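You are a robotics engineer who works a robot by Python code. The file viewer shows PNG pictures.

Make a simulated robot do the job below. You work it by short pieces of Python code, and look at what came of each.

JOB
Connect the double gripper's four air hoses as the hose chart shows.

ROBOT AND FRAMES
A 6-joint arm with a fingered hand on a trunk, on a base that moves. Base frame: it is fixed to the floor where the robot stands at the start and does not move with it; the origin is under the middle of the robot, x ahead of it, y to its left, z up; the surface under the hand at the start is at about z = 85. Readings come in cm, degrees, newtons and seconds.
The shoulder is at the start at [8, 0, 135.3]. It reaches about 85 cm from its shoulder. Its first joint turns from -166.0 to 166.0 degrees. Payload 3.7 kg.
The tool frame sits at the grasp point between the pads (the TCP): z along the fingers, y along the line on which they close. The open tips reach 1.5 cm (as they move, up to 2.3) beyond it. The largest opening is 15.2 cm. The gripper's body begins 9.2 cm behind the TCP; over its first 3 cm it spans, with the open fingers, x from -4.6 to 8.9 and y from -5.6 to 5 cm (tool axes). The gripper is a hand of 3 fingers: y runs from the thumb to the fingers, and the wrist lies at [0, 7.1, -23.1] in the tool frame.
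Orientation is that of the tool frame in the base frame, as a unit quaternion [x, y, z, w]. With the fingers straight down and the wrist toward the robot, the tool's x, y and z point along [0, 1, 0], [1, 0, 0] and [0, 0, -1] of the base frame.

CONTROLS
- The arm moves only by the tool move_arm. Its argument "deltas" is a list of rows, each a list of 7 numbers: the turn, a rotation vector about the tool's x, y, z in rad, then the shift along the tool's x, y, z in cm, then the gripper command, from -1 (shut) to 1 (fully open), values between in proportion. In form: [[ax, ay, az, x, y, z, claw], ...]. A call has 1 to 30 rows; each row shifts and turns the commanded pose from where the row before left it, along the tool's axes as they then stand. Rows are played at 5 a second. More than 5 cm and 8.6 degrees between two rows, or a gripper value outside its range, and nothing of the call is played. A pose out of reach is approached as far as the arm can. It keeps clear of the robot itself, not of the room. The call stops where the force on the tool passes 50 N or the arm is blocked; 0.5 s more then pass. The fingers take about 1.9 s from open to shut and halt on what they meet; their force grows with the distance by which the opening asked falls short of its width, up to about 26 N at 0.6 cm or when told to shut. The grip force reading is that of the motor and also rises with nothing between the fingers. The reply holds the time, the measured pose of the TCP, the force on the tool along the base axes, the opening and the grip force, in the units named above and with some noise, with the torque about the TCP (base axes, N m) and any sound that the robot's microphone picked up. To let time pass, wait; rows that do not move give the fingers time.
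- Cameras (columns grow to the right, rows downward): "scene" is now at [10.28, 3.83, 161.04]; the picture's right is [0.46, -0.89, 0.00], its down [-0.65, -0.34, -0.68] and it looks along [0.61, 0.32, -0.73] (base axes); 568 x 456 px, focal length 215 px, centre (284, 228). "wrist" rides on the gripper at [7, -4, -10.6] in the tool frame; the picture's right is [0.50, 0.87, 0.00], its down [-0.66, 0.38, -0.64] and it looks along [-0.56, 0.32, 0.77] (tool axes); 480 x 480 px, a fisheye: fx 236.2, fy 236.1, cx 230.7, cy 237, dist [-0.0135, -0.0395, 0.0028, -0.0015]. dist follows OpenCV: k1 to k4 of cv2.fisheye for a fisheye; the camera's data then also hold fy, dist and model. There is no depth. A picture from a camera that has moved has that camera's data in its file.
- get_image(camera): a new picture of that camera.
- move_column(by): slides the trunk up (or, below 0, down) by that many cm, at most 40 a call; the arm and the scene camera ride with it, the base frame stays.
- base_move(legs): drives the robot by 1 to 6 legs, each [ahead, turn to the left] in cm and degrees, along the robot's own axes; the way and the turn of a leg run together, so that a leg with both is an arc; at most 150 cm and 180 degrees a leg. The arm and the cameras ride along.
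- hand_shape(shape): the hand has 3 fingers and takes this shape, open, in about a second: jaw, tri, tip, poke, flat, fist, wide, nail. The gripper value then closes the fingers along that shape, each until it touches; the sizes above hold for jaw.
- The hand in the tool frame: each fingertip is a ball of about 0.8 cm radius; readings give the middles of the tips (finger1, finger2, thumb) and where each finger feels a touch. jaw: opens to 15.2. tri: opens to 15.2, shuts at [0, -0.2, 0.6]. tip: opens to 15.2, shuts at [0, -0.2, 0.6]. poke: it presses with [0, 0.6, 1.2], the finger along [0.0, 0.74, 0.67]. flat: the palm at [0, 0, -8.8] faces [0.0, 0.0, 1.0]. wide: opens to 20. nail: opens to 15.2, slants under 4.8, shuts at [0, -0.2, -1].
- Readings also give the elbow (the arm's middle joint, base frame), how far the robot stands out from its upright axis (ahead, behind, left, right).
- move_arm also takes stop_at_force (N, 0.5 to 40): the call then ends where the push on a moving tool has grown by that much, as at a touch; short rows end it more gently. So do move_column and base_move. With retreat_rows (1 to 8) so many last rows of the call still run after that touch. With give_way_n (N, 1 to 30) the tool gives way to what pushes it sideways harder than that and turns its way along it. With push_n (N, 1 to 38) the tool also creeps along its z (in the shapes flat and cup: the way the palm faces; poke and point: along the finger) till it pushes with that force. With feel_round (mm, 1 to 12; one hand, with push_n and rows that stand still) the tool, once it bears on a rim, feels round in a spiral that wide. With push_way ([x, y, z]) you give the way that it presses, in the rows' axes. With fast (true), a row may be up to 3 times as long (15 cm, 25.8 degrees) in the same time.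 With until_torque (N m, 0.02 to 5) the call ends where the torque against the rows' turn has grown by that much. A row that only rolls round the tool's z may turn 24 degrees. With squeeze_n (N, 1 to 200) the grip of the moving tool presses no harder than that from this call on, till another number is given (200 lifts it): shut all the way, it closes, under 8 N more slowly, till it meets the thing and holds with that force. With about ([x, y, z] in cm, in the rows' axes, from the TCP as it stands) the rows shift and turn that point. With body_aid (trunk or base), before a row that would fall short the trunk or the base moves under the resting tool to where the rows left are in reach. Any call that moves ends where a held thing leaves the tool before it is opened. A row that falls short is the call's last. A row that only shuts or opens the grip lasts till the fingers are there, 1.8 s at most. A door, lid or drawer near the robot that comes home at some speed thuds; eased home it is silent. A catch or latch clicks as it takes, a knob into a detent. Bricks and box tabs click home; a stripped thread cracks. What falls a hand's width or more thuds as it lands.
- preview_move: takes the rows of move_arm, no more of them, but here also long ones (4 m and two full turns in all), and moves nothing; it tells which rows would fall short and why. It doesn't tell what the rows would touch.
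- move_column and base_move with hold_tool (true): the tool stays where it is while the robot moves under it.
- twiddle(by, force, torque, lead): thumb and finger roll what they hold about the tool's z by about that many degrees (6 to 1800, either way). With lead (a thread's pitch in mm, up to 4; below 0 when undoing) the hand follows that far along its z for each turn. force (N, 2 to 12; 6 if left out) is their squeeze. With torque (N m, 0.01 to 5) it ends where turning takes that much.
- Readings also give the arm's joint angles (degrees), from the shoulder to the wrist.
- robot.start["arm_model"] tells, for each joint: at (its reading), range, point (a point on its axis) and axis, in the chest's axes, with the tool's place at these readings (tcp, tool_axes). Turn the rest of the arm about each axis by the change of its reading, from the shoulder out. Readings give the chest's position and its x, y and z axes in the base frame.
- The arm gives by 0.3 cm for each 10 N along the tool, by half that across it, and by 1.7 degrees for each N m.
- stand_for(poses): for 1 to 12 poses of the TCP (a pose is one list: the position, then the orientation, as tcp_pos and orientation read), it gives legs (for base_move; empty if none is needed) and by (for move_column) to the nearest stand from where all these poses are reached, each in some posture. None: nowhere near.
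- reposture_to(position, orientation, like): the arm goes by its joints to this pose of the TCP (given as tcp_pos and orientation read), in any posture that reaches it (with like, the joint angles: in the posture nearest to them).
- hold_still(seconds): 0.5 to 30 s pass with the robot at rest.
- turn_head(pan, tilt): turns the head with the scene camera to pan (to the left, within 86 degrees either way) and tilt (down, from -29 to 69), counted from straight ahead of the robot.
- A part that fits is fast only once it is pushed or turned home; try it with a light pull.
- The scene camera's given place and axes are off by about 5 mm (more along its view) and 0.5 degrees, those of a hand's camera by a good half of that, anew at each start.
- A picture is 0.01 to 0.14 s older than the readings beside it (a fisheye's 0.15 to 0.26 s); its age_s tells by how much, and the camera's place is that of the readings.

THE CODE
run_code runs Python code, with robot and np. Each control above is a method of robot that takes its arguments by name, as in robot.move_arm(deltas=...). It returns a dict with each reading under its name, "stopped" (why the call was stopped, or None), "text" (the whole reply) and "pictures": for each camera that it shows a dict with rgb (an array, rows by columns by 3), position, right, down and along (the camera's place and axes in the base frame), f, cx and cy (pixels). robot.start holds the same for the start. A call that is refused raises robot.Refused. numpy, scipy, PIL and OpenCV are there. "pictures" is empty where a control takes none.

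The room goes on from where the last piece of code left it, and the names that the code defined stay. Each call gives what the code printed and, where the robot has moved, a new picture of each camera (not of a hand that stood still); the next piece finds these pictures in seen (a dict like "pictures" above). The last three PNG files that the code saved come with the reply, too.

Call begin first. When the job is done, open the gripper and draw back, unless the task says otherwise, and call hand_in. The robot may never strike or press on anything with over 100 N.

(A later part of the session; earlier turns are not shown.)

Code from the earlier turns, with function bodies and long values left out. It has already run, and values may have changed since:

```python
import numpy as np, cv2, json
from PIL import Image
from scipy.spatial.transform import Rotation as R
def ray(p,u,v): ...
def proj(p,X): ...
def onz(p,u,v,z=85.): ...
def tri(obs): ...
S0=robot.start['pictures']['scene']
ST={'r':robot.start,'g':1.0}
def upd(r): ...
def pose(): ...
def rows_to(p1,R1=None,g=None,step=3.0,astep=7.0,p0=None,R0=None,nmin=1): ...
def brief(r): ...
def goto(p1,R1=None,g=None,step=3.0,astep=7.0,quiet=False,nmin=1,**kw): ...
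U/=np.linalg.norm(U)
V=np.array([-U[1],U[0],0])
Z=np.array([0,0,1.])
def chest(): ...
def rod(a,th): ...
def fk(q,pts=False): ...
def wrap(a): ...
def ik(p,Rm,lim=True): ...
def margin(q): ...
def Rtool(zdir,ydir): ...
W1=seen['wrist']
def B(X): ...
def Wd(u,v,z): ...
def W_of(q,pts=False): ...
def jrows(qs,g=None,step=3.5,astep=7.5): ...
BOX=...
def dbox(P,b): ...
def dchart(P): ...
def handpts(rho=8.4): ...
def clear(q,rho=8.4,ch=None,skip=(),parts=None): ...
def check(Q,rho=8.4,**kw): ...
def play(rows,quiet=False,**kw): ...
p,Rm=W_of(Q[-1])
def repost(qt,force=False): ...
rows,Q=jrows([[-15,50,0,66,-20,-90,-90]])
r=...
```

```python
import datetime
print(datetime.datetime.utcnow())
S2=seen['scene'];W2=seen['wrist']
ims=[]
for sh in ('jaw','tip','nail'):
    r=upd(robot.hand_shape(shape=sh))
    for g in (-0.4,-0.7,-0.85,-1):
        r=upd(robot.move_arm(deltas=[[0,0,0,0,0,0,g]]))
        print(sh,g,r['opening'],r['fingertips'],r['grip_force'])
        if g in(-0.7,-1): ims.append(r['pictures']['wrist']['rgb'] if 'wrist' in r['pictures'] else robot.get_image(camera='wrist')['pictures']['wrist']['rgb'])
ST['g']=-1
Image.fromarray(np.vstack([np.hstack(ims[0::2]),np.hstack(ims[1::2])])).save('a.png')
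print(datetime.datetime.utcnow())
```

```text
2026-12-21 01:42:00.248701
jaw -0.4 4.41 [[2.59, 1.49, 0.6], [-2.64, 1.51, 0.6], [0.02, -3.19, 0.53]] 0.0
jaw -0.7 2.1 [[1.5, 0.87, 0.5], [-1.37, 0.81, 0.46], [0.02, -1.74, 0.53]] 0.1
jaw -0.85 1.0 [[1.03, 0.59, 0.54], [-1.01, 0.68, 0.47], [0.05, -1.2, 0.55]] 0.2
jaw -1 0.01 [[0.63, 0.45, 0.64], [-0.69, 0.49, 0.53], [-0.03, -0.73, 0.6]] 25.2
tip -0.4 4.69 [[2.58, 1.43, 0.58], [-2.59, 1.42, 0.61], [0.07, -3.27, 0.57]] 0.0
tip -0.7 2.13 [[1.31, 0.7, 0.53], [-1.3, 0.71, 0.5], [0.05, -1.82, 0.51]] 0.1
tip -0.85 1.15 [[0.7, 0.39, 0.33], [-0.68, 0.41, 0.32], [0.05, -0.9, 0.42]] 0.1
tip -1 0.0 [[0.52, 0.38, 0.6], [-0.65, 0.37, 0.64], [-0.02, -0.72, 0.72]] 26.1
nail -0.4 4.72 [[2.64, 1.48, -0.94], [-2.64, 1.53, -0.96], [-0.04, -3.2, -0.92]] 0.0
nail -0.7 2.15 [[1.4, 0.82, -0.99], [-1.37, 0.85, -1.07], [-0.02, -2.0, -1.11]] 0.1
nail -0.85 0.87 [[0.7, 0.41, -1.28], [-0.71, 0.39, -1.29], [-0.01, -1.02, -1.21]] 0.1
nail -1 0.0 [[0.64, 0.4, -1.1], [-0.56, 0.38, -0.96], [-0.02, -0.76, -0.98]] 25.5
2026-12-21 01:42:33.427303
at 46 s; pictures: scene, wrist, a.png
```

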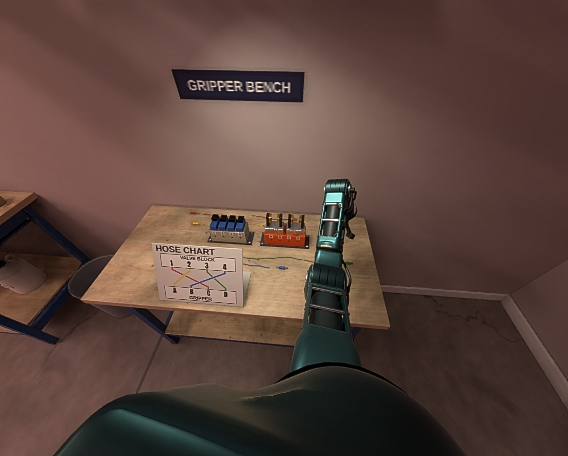

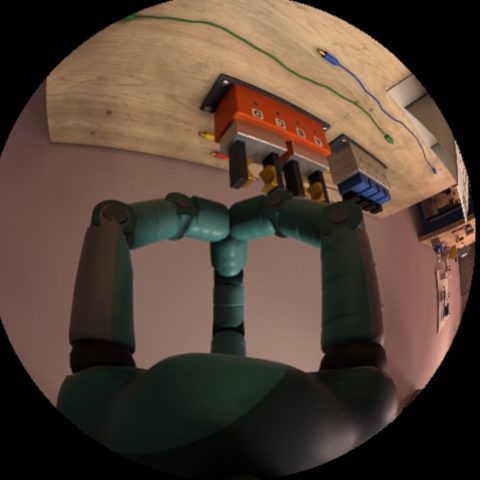

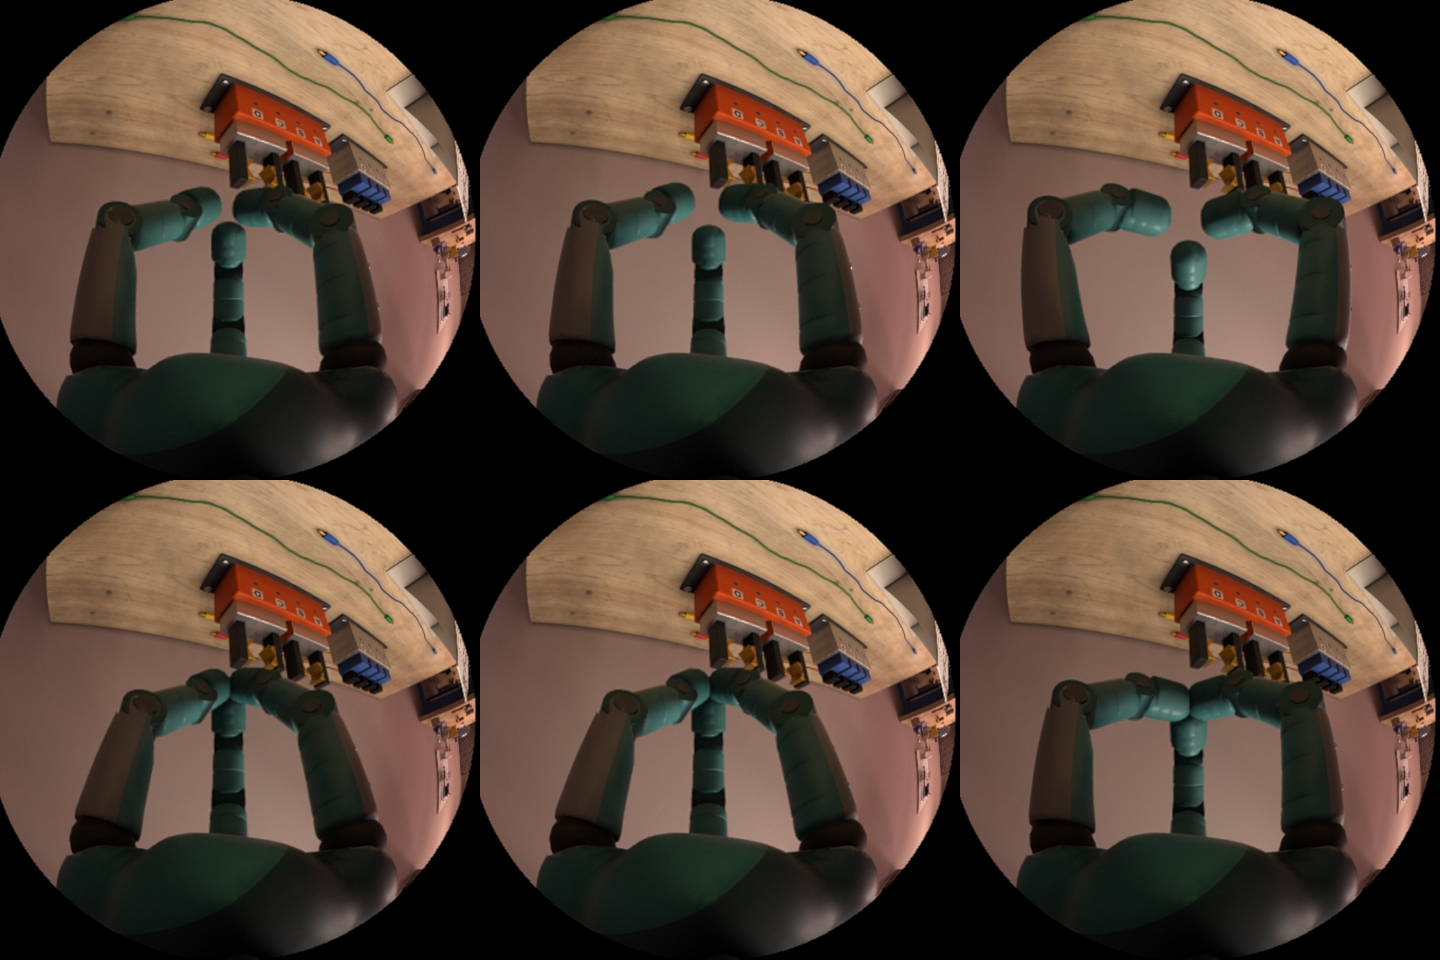

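```python
FING={'ims':ims}
r=upd(robot.hand_shape(shape='jaw'));ST['g']=1
BM=np.stack([U,V,Z],1)  # bench->world
def Rb(yaw,tilt=0,tdir=0):
    # tool y at bench azimuth yaw when vertical; then fingers tipped toward azimuth tdir by tilt
    a=np.radians(yaw);M=Rtool([0,0,-1],[np.cos(a),np.sin(a),0]);t=np.radians(tdir)
    return BM@rod(np.array([np.sin(t),-np.cos(t),0]),np.radians(tilt))@M
def ikw(p,Rm,ch=None,near=None):
    cp,cR=ch if ch is not None else chest()
    s=[q for q in ik(cR.T@(p-cp),cR.T@Rm) if q[3]>14 and abs(q[0])<120]
    if not s: return None
    if near is None: near=np.array(ST['r']['joint angles'])
    return min(s,key=lambda q:np.abs(q-near).sum())
def lin_Q(p1,R1,n=12,p0=None,R0=None,near=None):
    if p0 is None: p0,R0=pose();R0=R0.as_matrix()
    rv=R.from_matrix(R0.T@R1).as_rotvec();Q=[]
    for t in np.linspace(0,1,n+1)[1:]:
        q=ikw(p0+(p1-p0)*t,R0@R.from_rotvec(rv*t).as_matrix(),near=near)
        if q is None: return None
        if near is not None and np.abs(q-near).max()>60: return None
        Q.append(q);near=q
    return Q
def go(b,Rm=None,g=None,minc=1.5,rho=None,skip=(),step=3.0,dry=False,quiet=False,**kw):
    p1=BM@np.array(b,float)
    if Rm is None: Rm=pose()[1].as_matrix()
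    if rho is None: rho=max(ST['r']['opening']/2+0.8,0.8+7.6*((ST['g'] if g is None else g)+1)/2)
    Q=lin_Q(p1,Rm,near=np.array(ST['r']['joint angles'],float))
    if Q is None: print('NO IK');raise RuntimeError('no ik')
    c=check(Q,rho,skip=skip);m=min(c.items(),key=lambda x:x[1][0])
    if not quiet: print('clear',m,'q',np.round(Q[-1]))
    if m[1][0]<minc: print(c);raise RuntimeError('too close')
    if dry: return
    r=goto(p1,R.from_matrix(Rm),g=g,step=step,quiet=True,**kw)
    if r['stopped'] or 'out of reach' in r['text']: print(r['text'])
    elif not quiet: print('at',B(np.array(r['tcp_pos'])),'F',B(np.array(r['force'])),'open',r['opening'])
    return r
PICS=[]
def snap(cam='wrist',wait=0.5):
    if wait: upd(robot.hold_still(seconds=wait))
    r=robot.get_image(camera=cam);p=dict(r['pictures'][cam]);upd(r)
    p['tcp']=np.array(ST['r']['tcp_pos']);p['quat']=np.array(ST['r']['orientation']);p['tips']=np.array(ST['r']['fingertips'])
    PICS.append(p);return p
go([66,-4,104],Rb(120,0),stop_at_force=10)
a=snap()
go([66,2,96],Rb(120,0),stop_at_force=10)
b=snap()
print(robot.get_image(camera='wrist').keys())
Image.fromarray(np.hstack([a['rgb'],b['rgb']])).resize((1920,960),Image.LANCZOS).save('a.png')
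```

```text
clear ('grip', (5.7, 'fing', 7)) q [ -28.   52.    0.   42.  -37.  -77. -112.]
at [ 66.    -3.88 103.99] F [-0.59 -0.62 -0.3 ] open 15.13
NO IK
Traceback (most recent call last):
  File "code11", line 46, in <module>
    go([66,2,96],Rb(120,0),stop_at_force=10)
    ~~^^^^^^^^^^^^^^^^^^^^^^^^^^^^^^^^^^^^^^
  File "code11", line 29, in go
    if Q is None: print('NO IK');raise RuntimeError('no ik')
                                 ^^^^^^^^^^^^^^^^^^^^^^^^^^^
RuntimeError: no ik
at 53 s; pictures: scene, wrist
```

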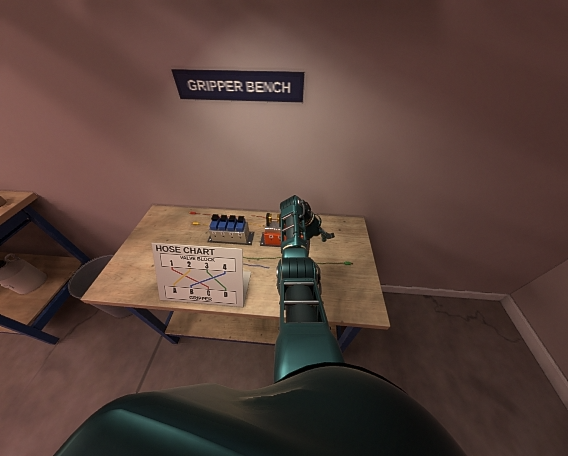

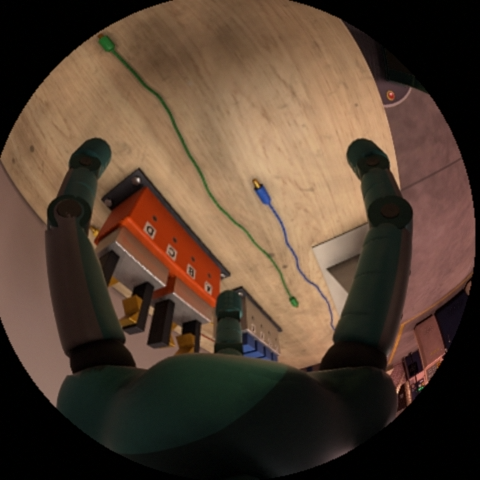

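```python
Image.fromarray(W1['rgb'][20:260,0:240]).resize((960,960),Image.LANCZOS).save('a.png')
Image.fromarray(cv2.convertScaleAbs(S2['rgb'][270:390,70:410],alpha=1.8)).resize((1360,480),Image.LANCZOS).save('b.png')
for uv in ((105,66),(138,160),(141,110),(70,92)):
    print([B(onz(W1,*uv,z)) for z in (10,20,30)])
for uv in ((172,343),(161,334),(168,313),(345,345),(357,330)):
    print(uv,[B(onz(S2,*uv,z)) for z in (0,20,30)])
for uv in ((168,338),(158,327),(340,351)):
    print(uv,[B(onz(S0,*uv,z)) for z in (0,20,30)])
```

```text
[array([-6.3 , 27.58, 10.  ]), array([-0.63, 26.93, 20.  ]), array([ 5.05, 26.28, 30.  ])]
[array([ 13.34, -27.03,  10.  ]), array([ 17.27, -22.82,  20.  ]), array([ 21.2 , -18.61,  30.  ])]
[array([15.56,  0.61, 10.  ]), array([19.29,  2.36, 20.  ]), array([23.02,  4.12, 30.  ])]
[array([-29.97,  16.73,  10.  ]), array([-22.19,  17.05,  20.  ]), array([-14.41,  17.37,  30.  ])]
(172, 343) [array([50.28, 85.29,  0.  ]), array([45.73, 75.37, 20.  ]), array([43.46, 70.41, 30.  ])]
(161, 334) [array([55.57, 96.26,  0.  ]), array([50.41, 85.07, 20.  ]), array([47.83, 79.48, 30.  ])]
(168, 313) [array([71.29, 98.14,  0.  ]), array([64.31, 86.73, 20.  ]), array([60.82, 81.03, 30.  ])]
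(345, 345) [array([ 59.57, -41.03,   0.  ]), array([ 53.95, -36.34,  20.  ]), array([ 51.14, -33.99,  30.  ])]
(357, 330) [array([ 70.85, -51.28,   0.  ]), array([ 63.93, -45.4 ,  20.  ]), array([ 60.47, -42.46,  30.  ])]
(168, 338) [array([50.41, 83.53,  0.  ]), array([45.51, 73.1 , 20.  ]), array([43.06, 67.89, 30.  ])]
(158, 327) [array([56.86, 93.96,  0.  ]), array([51.16, 82.24, 20.  ]), array([48.31, 76.37, 30.  ])]
(340, 351) [array([ 52.28, -34.51,   0.  ]), array([ 47.15, -30.28,  20.  ]), array([ 44.58, -28.17,  30.  ])]
at 53 s; pictures: a.png, b.png
```

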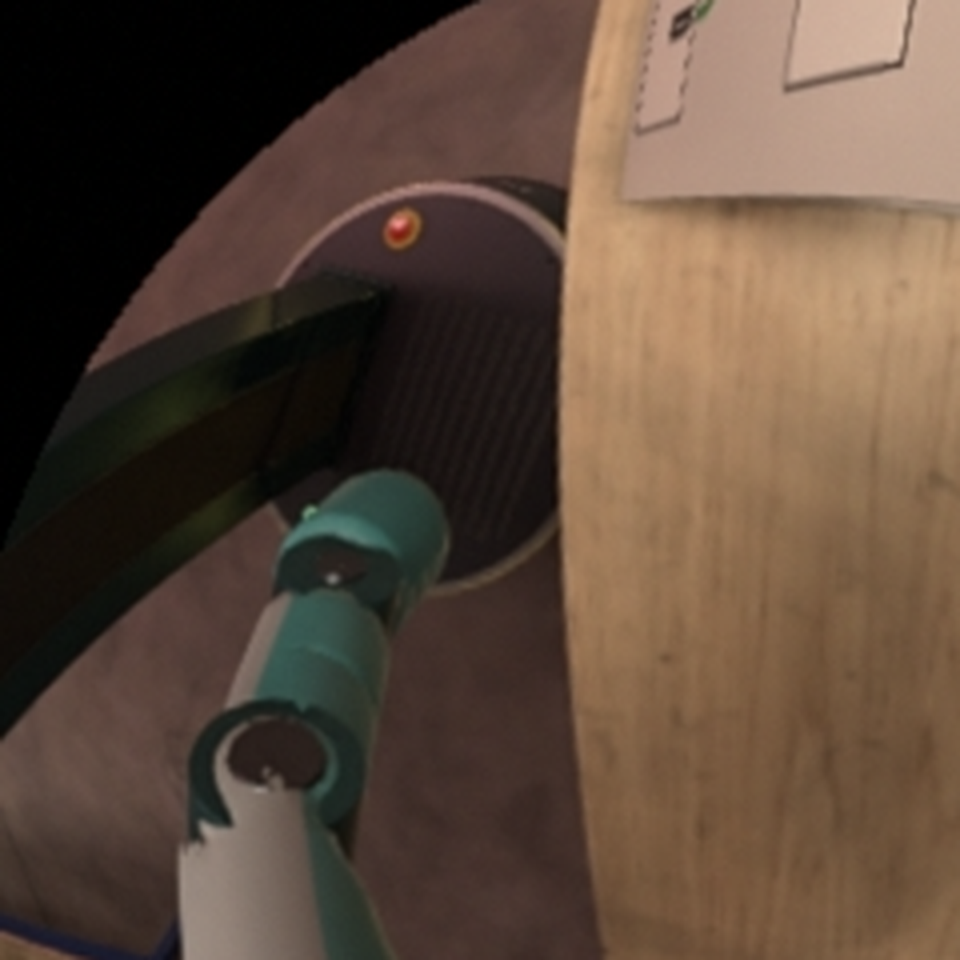

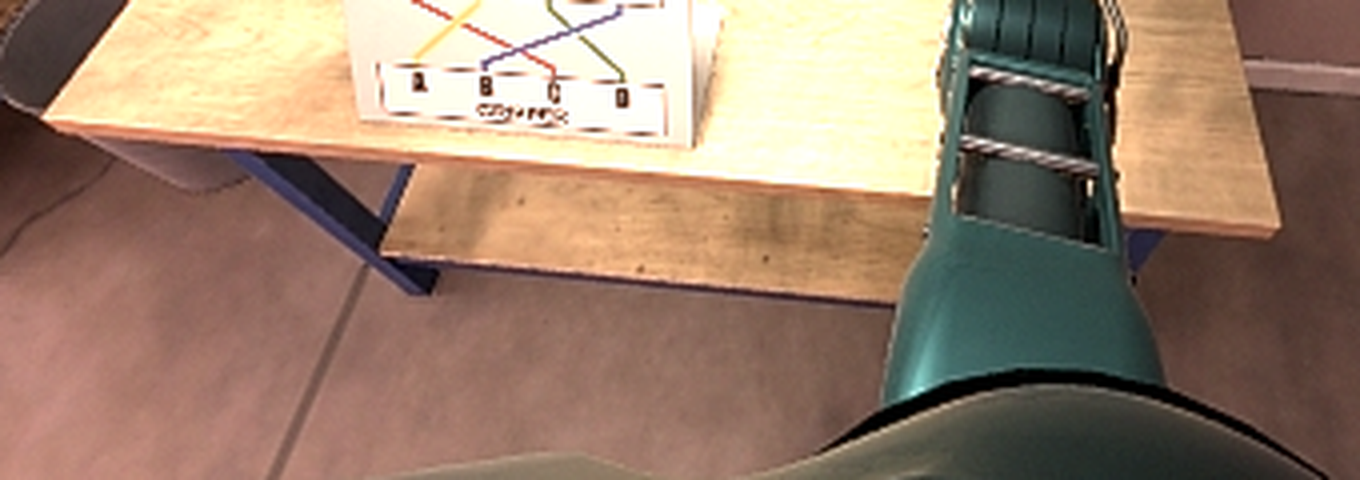

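```python
r=upd(robot.base_move(legs=[[0,22.7],[18,0]],hold_tool=True));print(r['text'])
upd(robot.turn_head(pan=10,tilt=55))
print(B(np.array(ST['r']['chest position'])))
```

```text
clock: 60.6
tcp_pos: [62.48, 22.08, 104.02]
orientation: [-0.442, 0.897, 0.0, -0.004]
force: [-1.1, 0.2, -0.2]
moment: [0.02, 0.0, 0.02]
opening: 15.13
grip_force: 0.2
shape: jaw
fingertips: [[7.3, 4.18, 0.68], [-7.23, 4.17, 0.6], [-0.07, -8.39, 0.61]]
joint angles: [-3.4, 16.5, 0.0, 107.4, -36.0, -101.3, -130.8]
elbow: [35.54, 15.92, 115.46]
trunk travel left (down, up): [-83.2, 0.8]
robot x, y, heading: [16.68, 6.91, 23.0]
stands out: [53.6, 26.8, 30.4, 30.4]
chest position: [16.81, 7.13, 147.15]
chest axes: [[0.9212, 0.389, -0.0007], [-0.389, 0.9212, 0.0], [0.0006, 0.0003, 1.0]]
head pan, tilt: [27.6, 46.9]
[ 18.1    0.01 147.2 ]
at 62 s; pictures: scene, wrist
```

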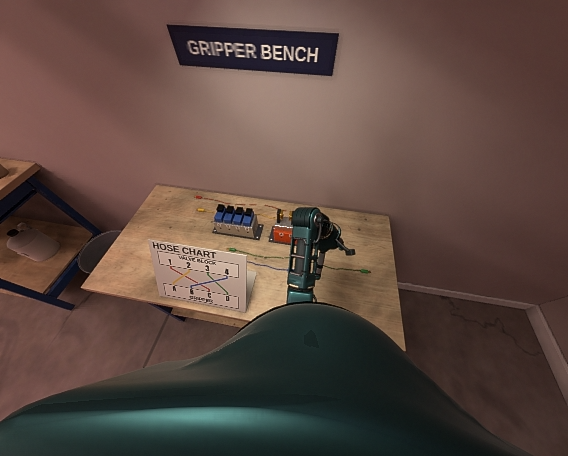

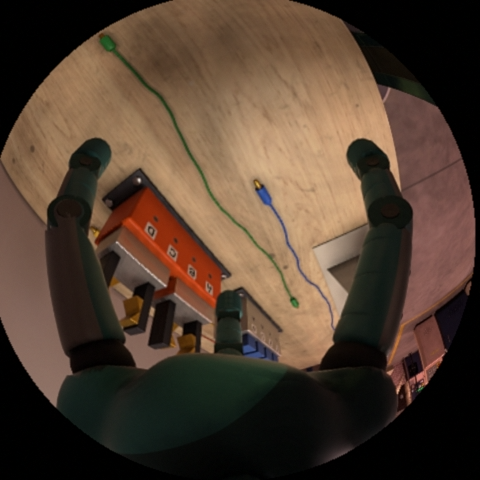

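```python
def plane_view(p,o,ex,ey,w,h,res):
    # bench coords; o centre; ex right, ey down; w,h cm; res px/cm
    nx,ny=int(w*res),int(h*res)
    gx,gy=np.meshgrid((np.arange(nx)-nx/2)/res,(np.arange(ny)-ny/2)/res)
    X=np.array(o,float)+gx[...,None]*np.array(ex,float)+gy[...,None]*np.array(ey,float)
    uv=proj(p,X.reshape(-1,3)@BM.T).reshape(ny,nx,2).astype(np.float32)
    return cv2.remap(p['rgb'],uv[...,0],uv[...,1],cv2.INTER_CUBIC)
def top_view(p,u,v,z,w,h,res,grid=1):
    im=plane_view(p,[u,v,z],[0,-1,0],[-1,0,0],w,h,res).copy();ny,nx=im.shape[:2]
    if grid:
        for k in np.arange(np.ceil((v-w/2)/grid)*grid,v+w/2,grid):
            x=int(round(nx/2-(k-v)*res));cv2.line(im,(x,0),(x,8),(255,255,0),1);cv2.putText(im,'%g'%k,(x-8,20),0,0.38,(255,255,255),1)
        for k in np.arange(np.ceil((u-h/2)/grid)*grid,u+h/2,grid):
            y=int(round(ny/2-(k-u)*res));cv2.line(im,(0,y),(8,y),(255,255,0),1);cv2.putText(im,'%g'%k,(10,y+4),0,0.38,(255,255,255),1)
    return im
def face_view(p,u,v,z,w,h,res,grid=1):
    im=plane_view(p,[u,v,z],[0,-1,0],[0,0,-1],w,h,res).copy();ny,nx=im.shape[:2]
    if grid:
        for k in np.arange(np.ceil((v-w/2)/grid)*grid,v+w/2,grid):
            x=int(round(nx/2-(k-v)*res));cv2.line(im,(x,0),(x,8),(255,255,0),1);cv2.putText(im,'%g'%k,(x-8,20),0,0.38,(255,255,255),1)
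        for k in np.arange(np.ceil((z-h/2)/grid)*grid,z+h/2,grid):
            y=int(round(ny/2-(k-z)*res));cv2.line(im,(0,y),(8,y),(255,255,0),1);cv2.putText(im,'%g'%k,(10,y+4),0,0.38,(255,255,255),1)
    return im
def save(im,n='a.png'): Image.fromarray(im).save(n)
go([66,3,95],Rb(120,0),stop_at_force=10);a=snap()
go([66,6,89],Rb(120,0),stop_at_force=10);b=snap()
go([66,6,89],Rb(60,0),stop_at_force=10);c=snap()
save(np.hstack([top_view(x,66,6.5,85.7,9,8,60) for x in (a,b,c)]),'a.png')
save(cv2.resize(np.hstack([b['rgb'],c['rgb']]),None,fx=2,fy=2,interpolation=cv2.INTER_CUBIC),'b.png')
```

```text
clear ('grip', (7.3, 'fing', 0)) q [ -14.   13.    0.   91.  -38.  -91. -112.]
at [66.03  2.89 95.08] F [ 0.42 -0.29 -0.7 ] open 15.13
clear ('table', (2.6, 'fing', 11)) q [ -18.   15.    0.   76.  -39.  -83. -100.]
at [65.93  5.94 88.94] F [0.45 0.03 0.5 ] open 15.13
clear ('table', (2.6, 'fing', 0)) q [ -16.   29.    0.   53.  -29. -111.  -48.]
at [66.02  6.02 88.88] F [-0.18  0.08  0.  ] open 15.13
at 74 s; pictures: scene, wrist, a.png, b.png
```

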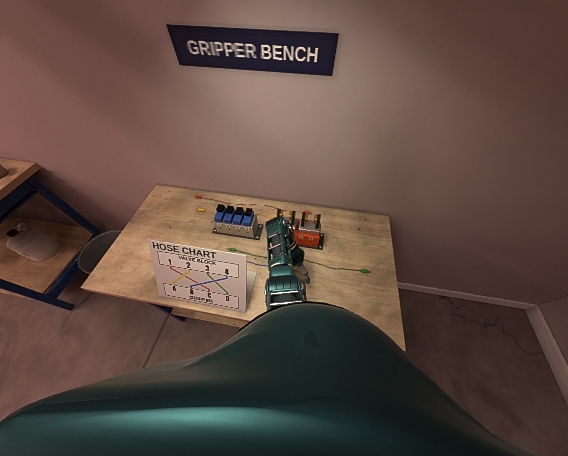

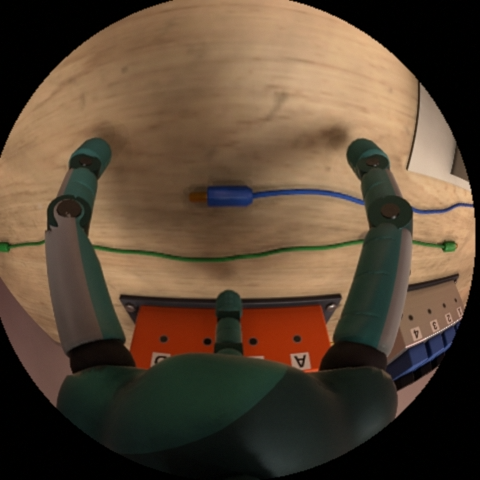

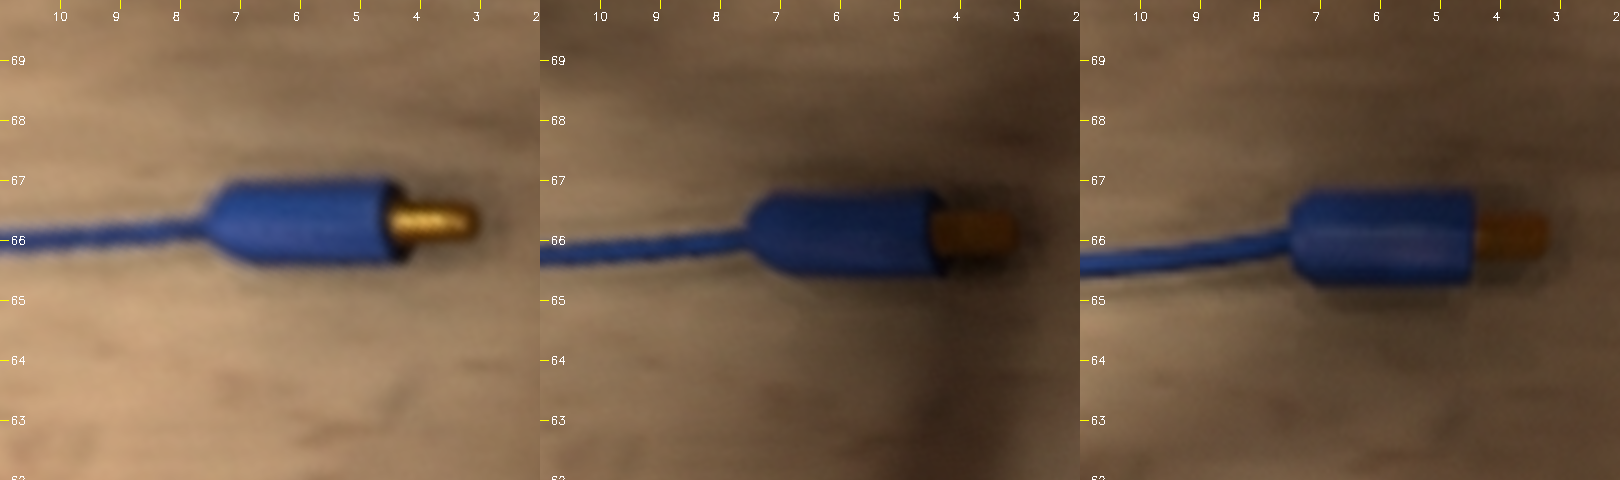

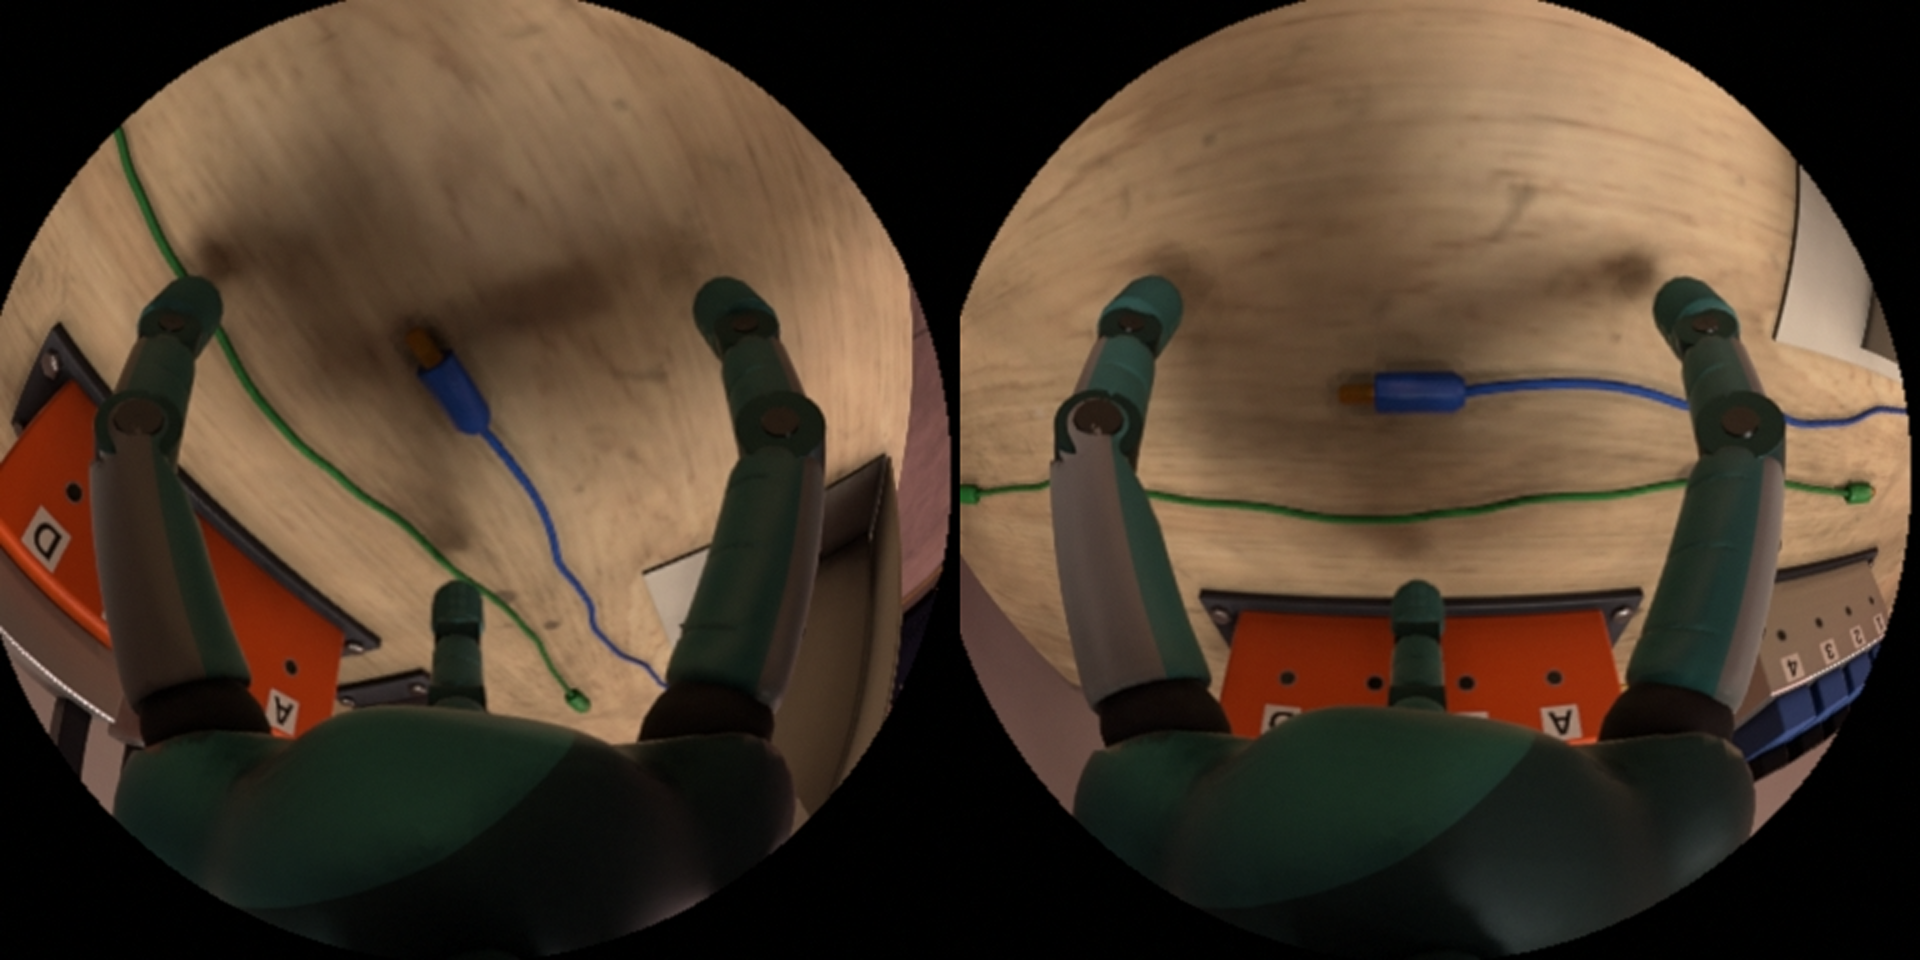

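```python
def toolcam(p):
    Rt=R.from_quat(p['quat']).as_matrix();q=dict(p)
    q['position']=Rt.T@(p['position']-p['tcp'])
    for k in('right','down','along'): q[k]=Rt.T@p[k]
    return q
TC=toolcam(c);print([ (k,np.round(TC[k],4)) for k in('position','right','down','along')])
print([np.round(toolcam(x)['position'],3) for x in PICS])
def onx(p,u,v,x):
    d=ray(p,u,v);o=p['position'];return o+d*(x-o[0])/d[0]
for n,L in dict(open=[(84,162),(68,209)],jaw07=[(187,202),(118,216)],jaw1=[(208,205),(140,221)],nail07=[(157,193),(90,213)],nail1=[(181,202),(114,214)]).items():
    print(n,[onx(TC,u,v,0.9) for u,v in L])
print('base',onx(TC,98,355,0))
views=[([66,6,93],60,0,0),([66,0,93],60,15,180),([66,9,94],75,10,180),([69,6,97],70,15,180),([66,3,95],100,0,0),([65,3,95],140,0,0),([65,3,97],150,15,0),([66,3,96],90,20,270),([66,3,96],90,20,90)]
for b_,y,t,td in views:
    try:
        go(b_,Rb(y,t,td),stop_at_force=10);snap()
    except RuntimeError as e: print(b_,y,e)
print(len(PICS))
save(np.vstack([np.hstack([x['rgb'] for x in PICS[-6:-3]]),np.hstack([x['rgb'] for x in PICS[-3:]])]))
```

```text
[('position', array([  6.94,  -3.94, -10.69])), ('right', array([0.5 , 0.87, 0.  ])), ('down', array([-0.67,  0.38, -0.64])), ('along', array([-0.56,  0.32,  0.77]))]
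[array([  6.96,  -3.92, -10.73]), array([  7.  ,  -3.97, -10.54]), array([  7.06,  -4.07, -10.52]), array([  6.94,  -3.94, -10.69])]
open [array([ 0.9 , -8.34, -1.61]), array([ 0.9 , -7.18, -4.79])]
jaw07 [array([ 0.9 , -2.87, -1.2 ]), array([ 0.9 , -5.31, -4.02])]
jaw1 [array([ 0.9 , -1.79, -0.64]), array([ 0.9 , -4.45, -3.78])]
nail07 [array([ 0.9 , -4.35, -1.54]), array([ 0.9 , -6.32, -4.5 ])]
nail1 [array([ 0.9 , -3.14, -1.41]), array([ 0.9 , -5.49, -4.01])]
base [ 0.   -4.26 -8.86]
NO IK
[66, 6, 93] 60 no ik
clear ('table', (2.7, 'fing', 0)) q [  -7.   41.    0.   36.  -33. -114.  -61.]
at [66.25 -0.06 92.98] F [0.89 0.06 0.9 ] open 15.13
NO IK
[66, 9, 94] 75 no ik
clear ('grip', (0.1, 'fing', 11)) q [ -14.   48.    0.   31.  -32. -114.  -65.]
{'grip': (0.1, 'fing', 11), 'table': (4.8, 'fing', 0), 'chart': (9.8, 'fing', 11), 'foot': (13.2, 'fing', 7), 'valve': (15.2, 'fing', 11), 'wall': (24.2, 'wrist', 11)}
[69, 6, 97] 70 too close
clear ('grip', (2.8, 'fing', 0)) q [ -14.   18.    0.   85.  -41. -103.  -95.]
at [65.76  3.13 94.94] F [-0.93 -0.15  0.  ] open 15.13
clear ('grip', (6.0, 'fing', 0)) q [ -13.    8.    0.   99.  -31.  -81. -130.]
at [65.04  2.92 95.23] F [0.65 0.27 0.7 ] open 15.13
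clear ('grip', (5.6, 'fing', 10)) q [ -13.   -3.    0.  111.  -32.  -65. -131.]
at [64.99  3.14 97.  ] F [0. 0. 0.] open 15.13
clear ('chart', (3.0, 'fore', 10)) q [ -24.   24.    0.   68.  -59. -112.  -80.]
at [65.97  2.88 96.  ] F [0.34 0.29 0.1 ] open 15.13
clear ('chart', (4.1, 'fore', 0)) q [  -2.   18.    0.   89.  -21. -107.  -94.]
at [66.08  2.88 96.06] F [-0.6  0.9 -0.4] open 15.13
10
at 89 s; pictures: scene, wrist, a.png
```

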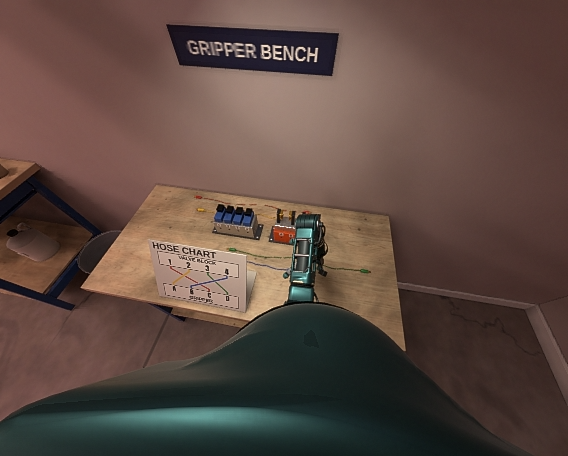

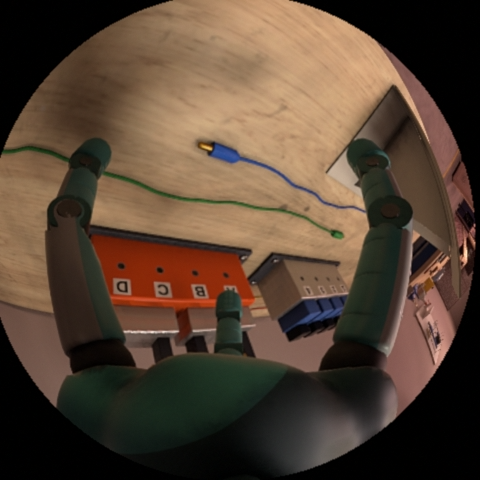

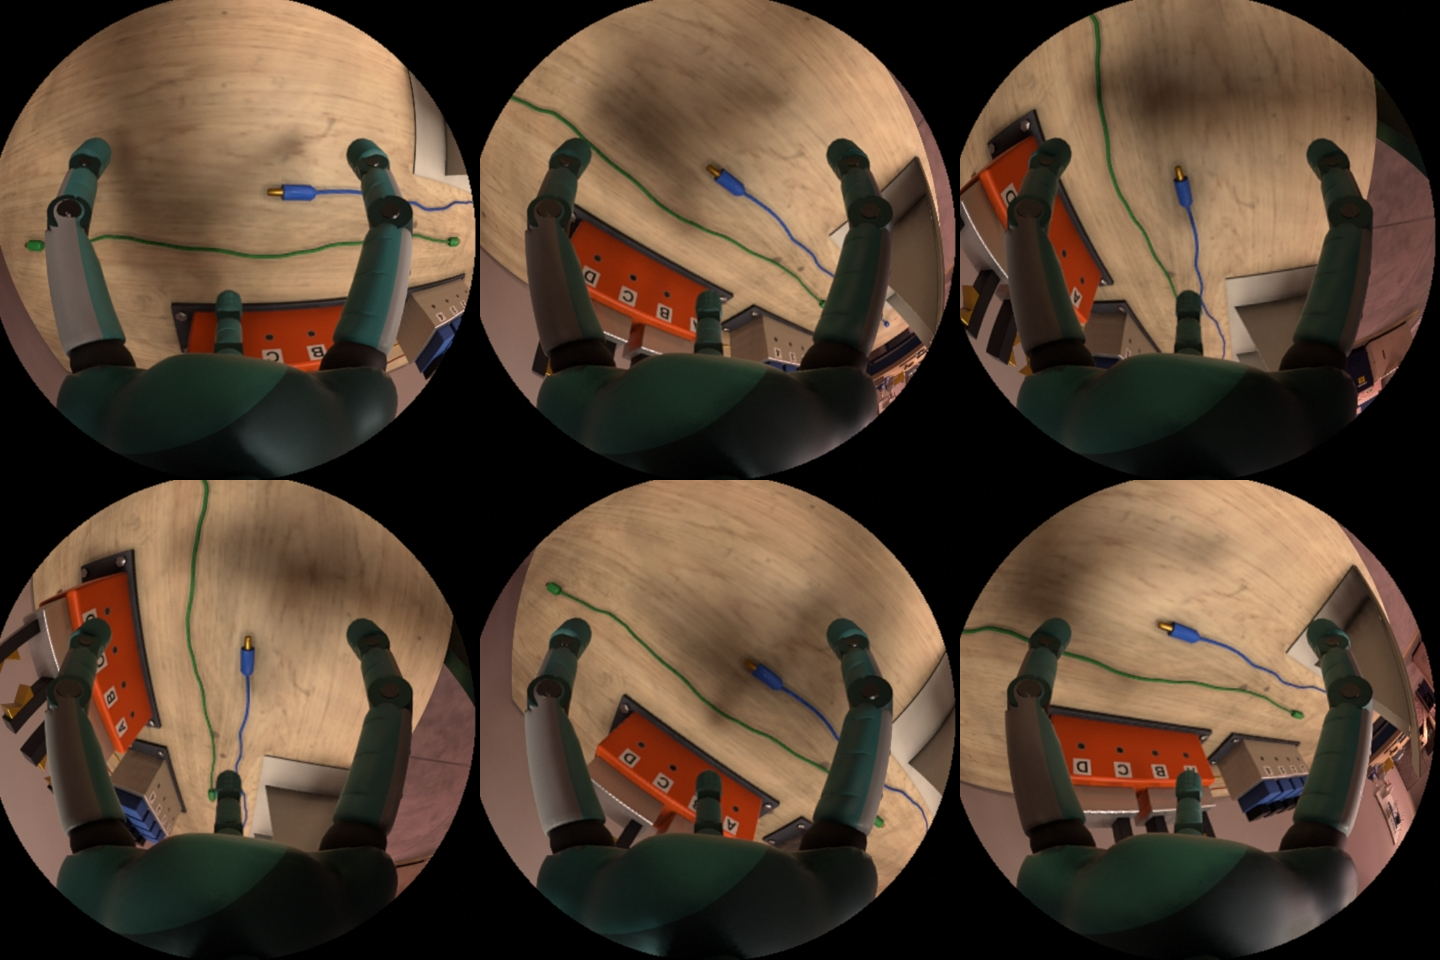

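```python
L=[robot.get_image(camera='wrist') for i in range(4)]
for x in L: print(x['pictures']['wrist']['position'],np.round(x['pictures']['wrist']['along'],4).tolist(),x.get('tcp_pos'))
L=[upd(robot.hold_still(seconds=0.5)) for i in range(4)]
for x in L: print(x['tcp_pos'],x['orientation'],x['force'])
X,e=tri([(PICS[3],(1287-960)/2,678/2),(PICS[9],121.5,266),(PICS[8],1638-960-40,725-480),(PICS[6],1033-960+0,0)][:2]);print(B(X),e)
X,e=tri([(PICS[3],(1554-960)/2,678/2),(PICS[9],228,276),(PICS[2],290/2,667/2)]);print(B(X),e)
save(np.vstack([np.hstack([face_view(PICS[i],79.3,6.3,90,26,12,28) for i in ii]) for ii in ((0,1),(3,5),(7,8),(9,4))]))
```

```text
[ 56.31  18.9  104.88] [0.2946, 0.7336, -0.6124] None
[ 56.31  18.9  104.88] [0.2946, 0.7336, -0.6124] None
[ 56.31  18.9  104.88] [0.2946, 0.7336, -0.6124] None
[ 56.31  18.9  104.88] [0.2946, 0.7336, -0.6124] None
[59.81, 28.31, 96.05] [-0.194, 0.966, 0.167, -0.035] [0.4, -0.3, -0.5]
[59.81, 28.31, 96.05] [-0.194, 0.966, 0.167, -0.035] [0.3, -0.3, 0.0]
[59.81, 28.31, 96.05] [-0.194, 0.966, 0.167, -0.035] [-0.1, -0.1, -1.4]
[59.81, 28.31, 96.05] [-0.194, 0.966, 0.167, -0.035] [0.2, -0.1, -0.2]
[79.32 -0.64 89.98] [0.47, 0.45]
[79.36 12.6  89.98] [0.59, 1.96, 1.96]
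at 91 s; pictures: scene, wrist, a.png
```

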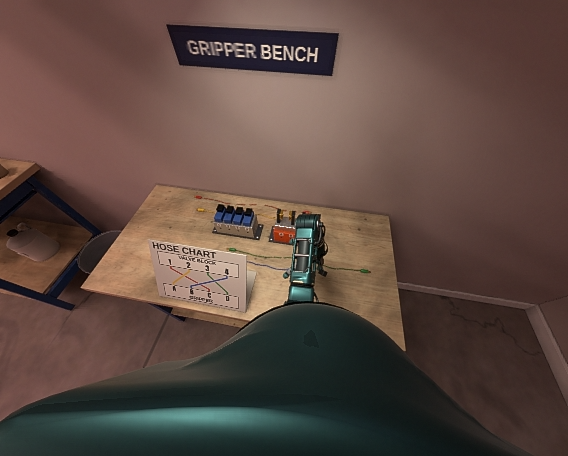

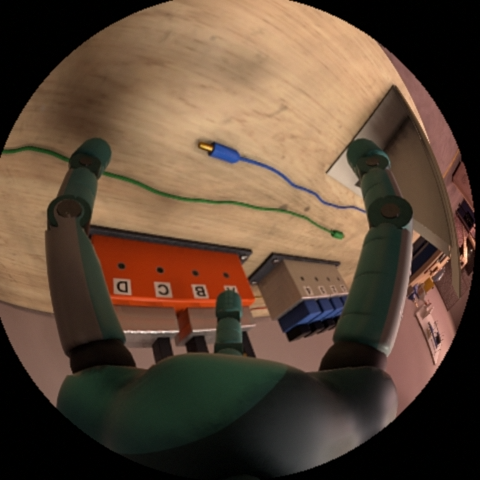

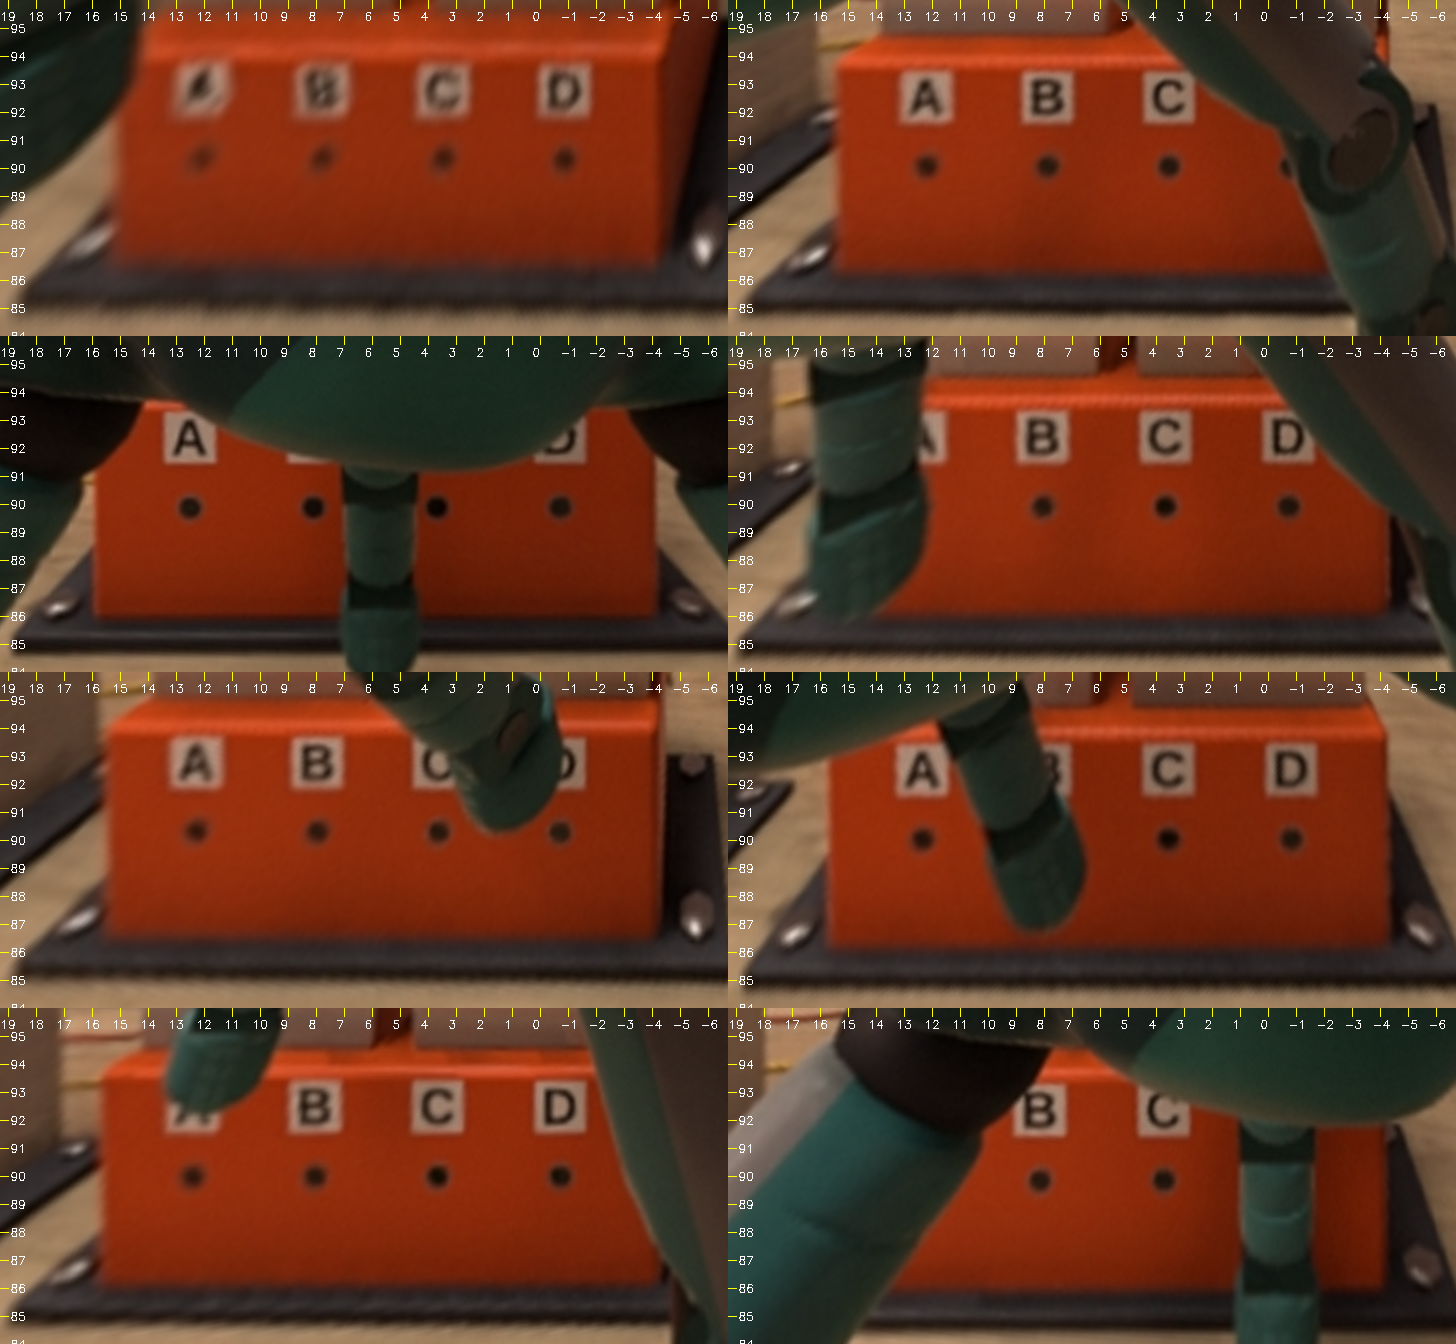

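```python
from scipy import ndimage as ndi
def find_hole(p,u,v,z,win=1.1,res=40,ret=False):
    im=plane_view(p,[u,v,z],[0,-1,0],[0,0,-1],2*win,2*win,res).astype(float)
    g=cv2.GaussianBlur(im[...,0],(0,0),1.5);n=g.shape[0]
    ring=np.concatenate([g[0],g[-1],g[:,0],g[:,-1]]);bg=np.median(ring)
    if np.percentile(ring,5)<0.72*bg: return None
    mn=g.min()
    if mn>0.8*bg: return None
    m=g<(bg+mn)/2;lab,k=ndi.label(m);i=lab[np.unravel_index(g.argmin(),g.shape)];m=lab==i
    cy,cx=ndi.center_of_mass(m);d=2*np.sqrt(m.sum()/np.pi)/res
    if not .5<d<1.1: return None
    X=np.array([u,v-(cx-n/2)/res,z-(cy-n/2)/res])
    return (proj(p,BM@X)[0],X,d)
OBS=[]
for j,v in enumerate((12.5,8.0,3.6,-0.8)):
    for i,p in enumerate(PICS):
        h=find_hole(p,79.3,v,90.1)
        if h is not None: OBS.append((i,j,*h[0]));print(i,j,h[1],round(h[2],2))
# wood features
def handmask(p):
    m=np.ones((480,480),np.uint8)
    for poly in ([(60,130),(120,130),(110,230),(140,340),(200,345),(205,280),(255,280),(255,345),(320,340),(355,220),(335,130),(400,130),(425,220),(405,370),(420,480),(40,480),(55,370),(35,220)],):
        cv2.fillPoly(m,[np.array(poly)],0)
    yy,xx=np.mgrid[:480,:480];m[np.hypot(xx-230.7,yy-237)>215]=0
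    return m
HM=handmask(None)
def tv_gray(p,u,v,w,h,res,z=85.):
    q=dict(p);im=plane_view(p,[u,v,z],[0,-1,0],[-1,0,0],w,h,res)
    q['rgb']=HM*255;m=plane_view(q,[u,v,z],[0,-1,0],[-1,0,0],w,h,res)>200
    g=np.log(im.astype(np.float32).mean(2)+5);g=cv2.GaussianBlur(g,(0,0),1.2)-cv2.GaussianBlur(g,(0,0),8)
    return g,m,im
res=16;T=[tv_gray(p,61,0,36,30,res) for p in PICS]
save(np.vstack([np.hstack([np.clip(128+t[0]*900*t[1],0,255).astype(np.uint8) for t in T[k:k+3]]) for k in (1,4,7)]))
```

```text
0 0 [79.3  12.1  90.36] 0.82
1 0 [79.3  12.21 90.08] 0.74
2 0 [79.3  12.38 89.88] 0.73
3 0 [79.3  12.52 89.88] 0.77
6 0 [79.3  12.17 90.2 ] 0.74
7 0 [79.3  12.29 90.33] 0.73
8 0 [79.3  12.36 90.03] 0.74
9 0 [79.3  12.43 89.98] 0.75
0 1 [79.3   7.8  90.34] 0.78
1 1 [79.3   7.89 90.07] 0.74
4 1 [79.3   8.17 89.85] 0.74
5 1 [79.3   8.06 89.92] 0.73
6 1 [79.3   7.84 90.19] 0.72
7 1 [79.3   7.97 90.31] 0.74
9 1 [79.3   8.06 89.99] 0.72
0 2 [79.3   3.47 90.34] 0.76
1 2 [79.3   3.55 90.07] 0.73
4 2 [79.3   3.74 89.86] 0.74
5 2 [79.3   3.69 89.93] 0.71
7 2 [79.3   3.64 90.3 ] 0.72
8 2 [79.3   3.58 90.04] 0.72
9 2 [79.3   3.68 90.  ] 0.7
0 3 [79.3  -0.85 90.3 ] 0.75
3 3 [79.3  -0.69 89.9 ] 0.76
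5 3 [79.3  -0.71 89.92] 0.75
8 3 [79.3  -0.81 90.04] 0.73
9 3 [79.3 -0.7 90. ] 0.73
at 91 s; pictures: a.png
```

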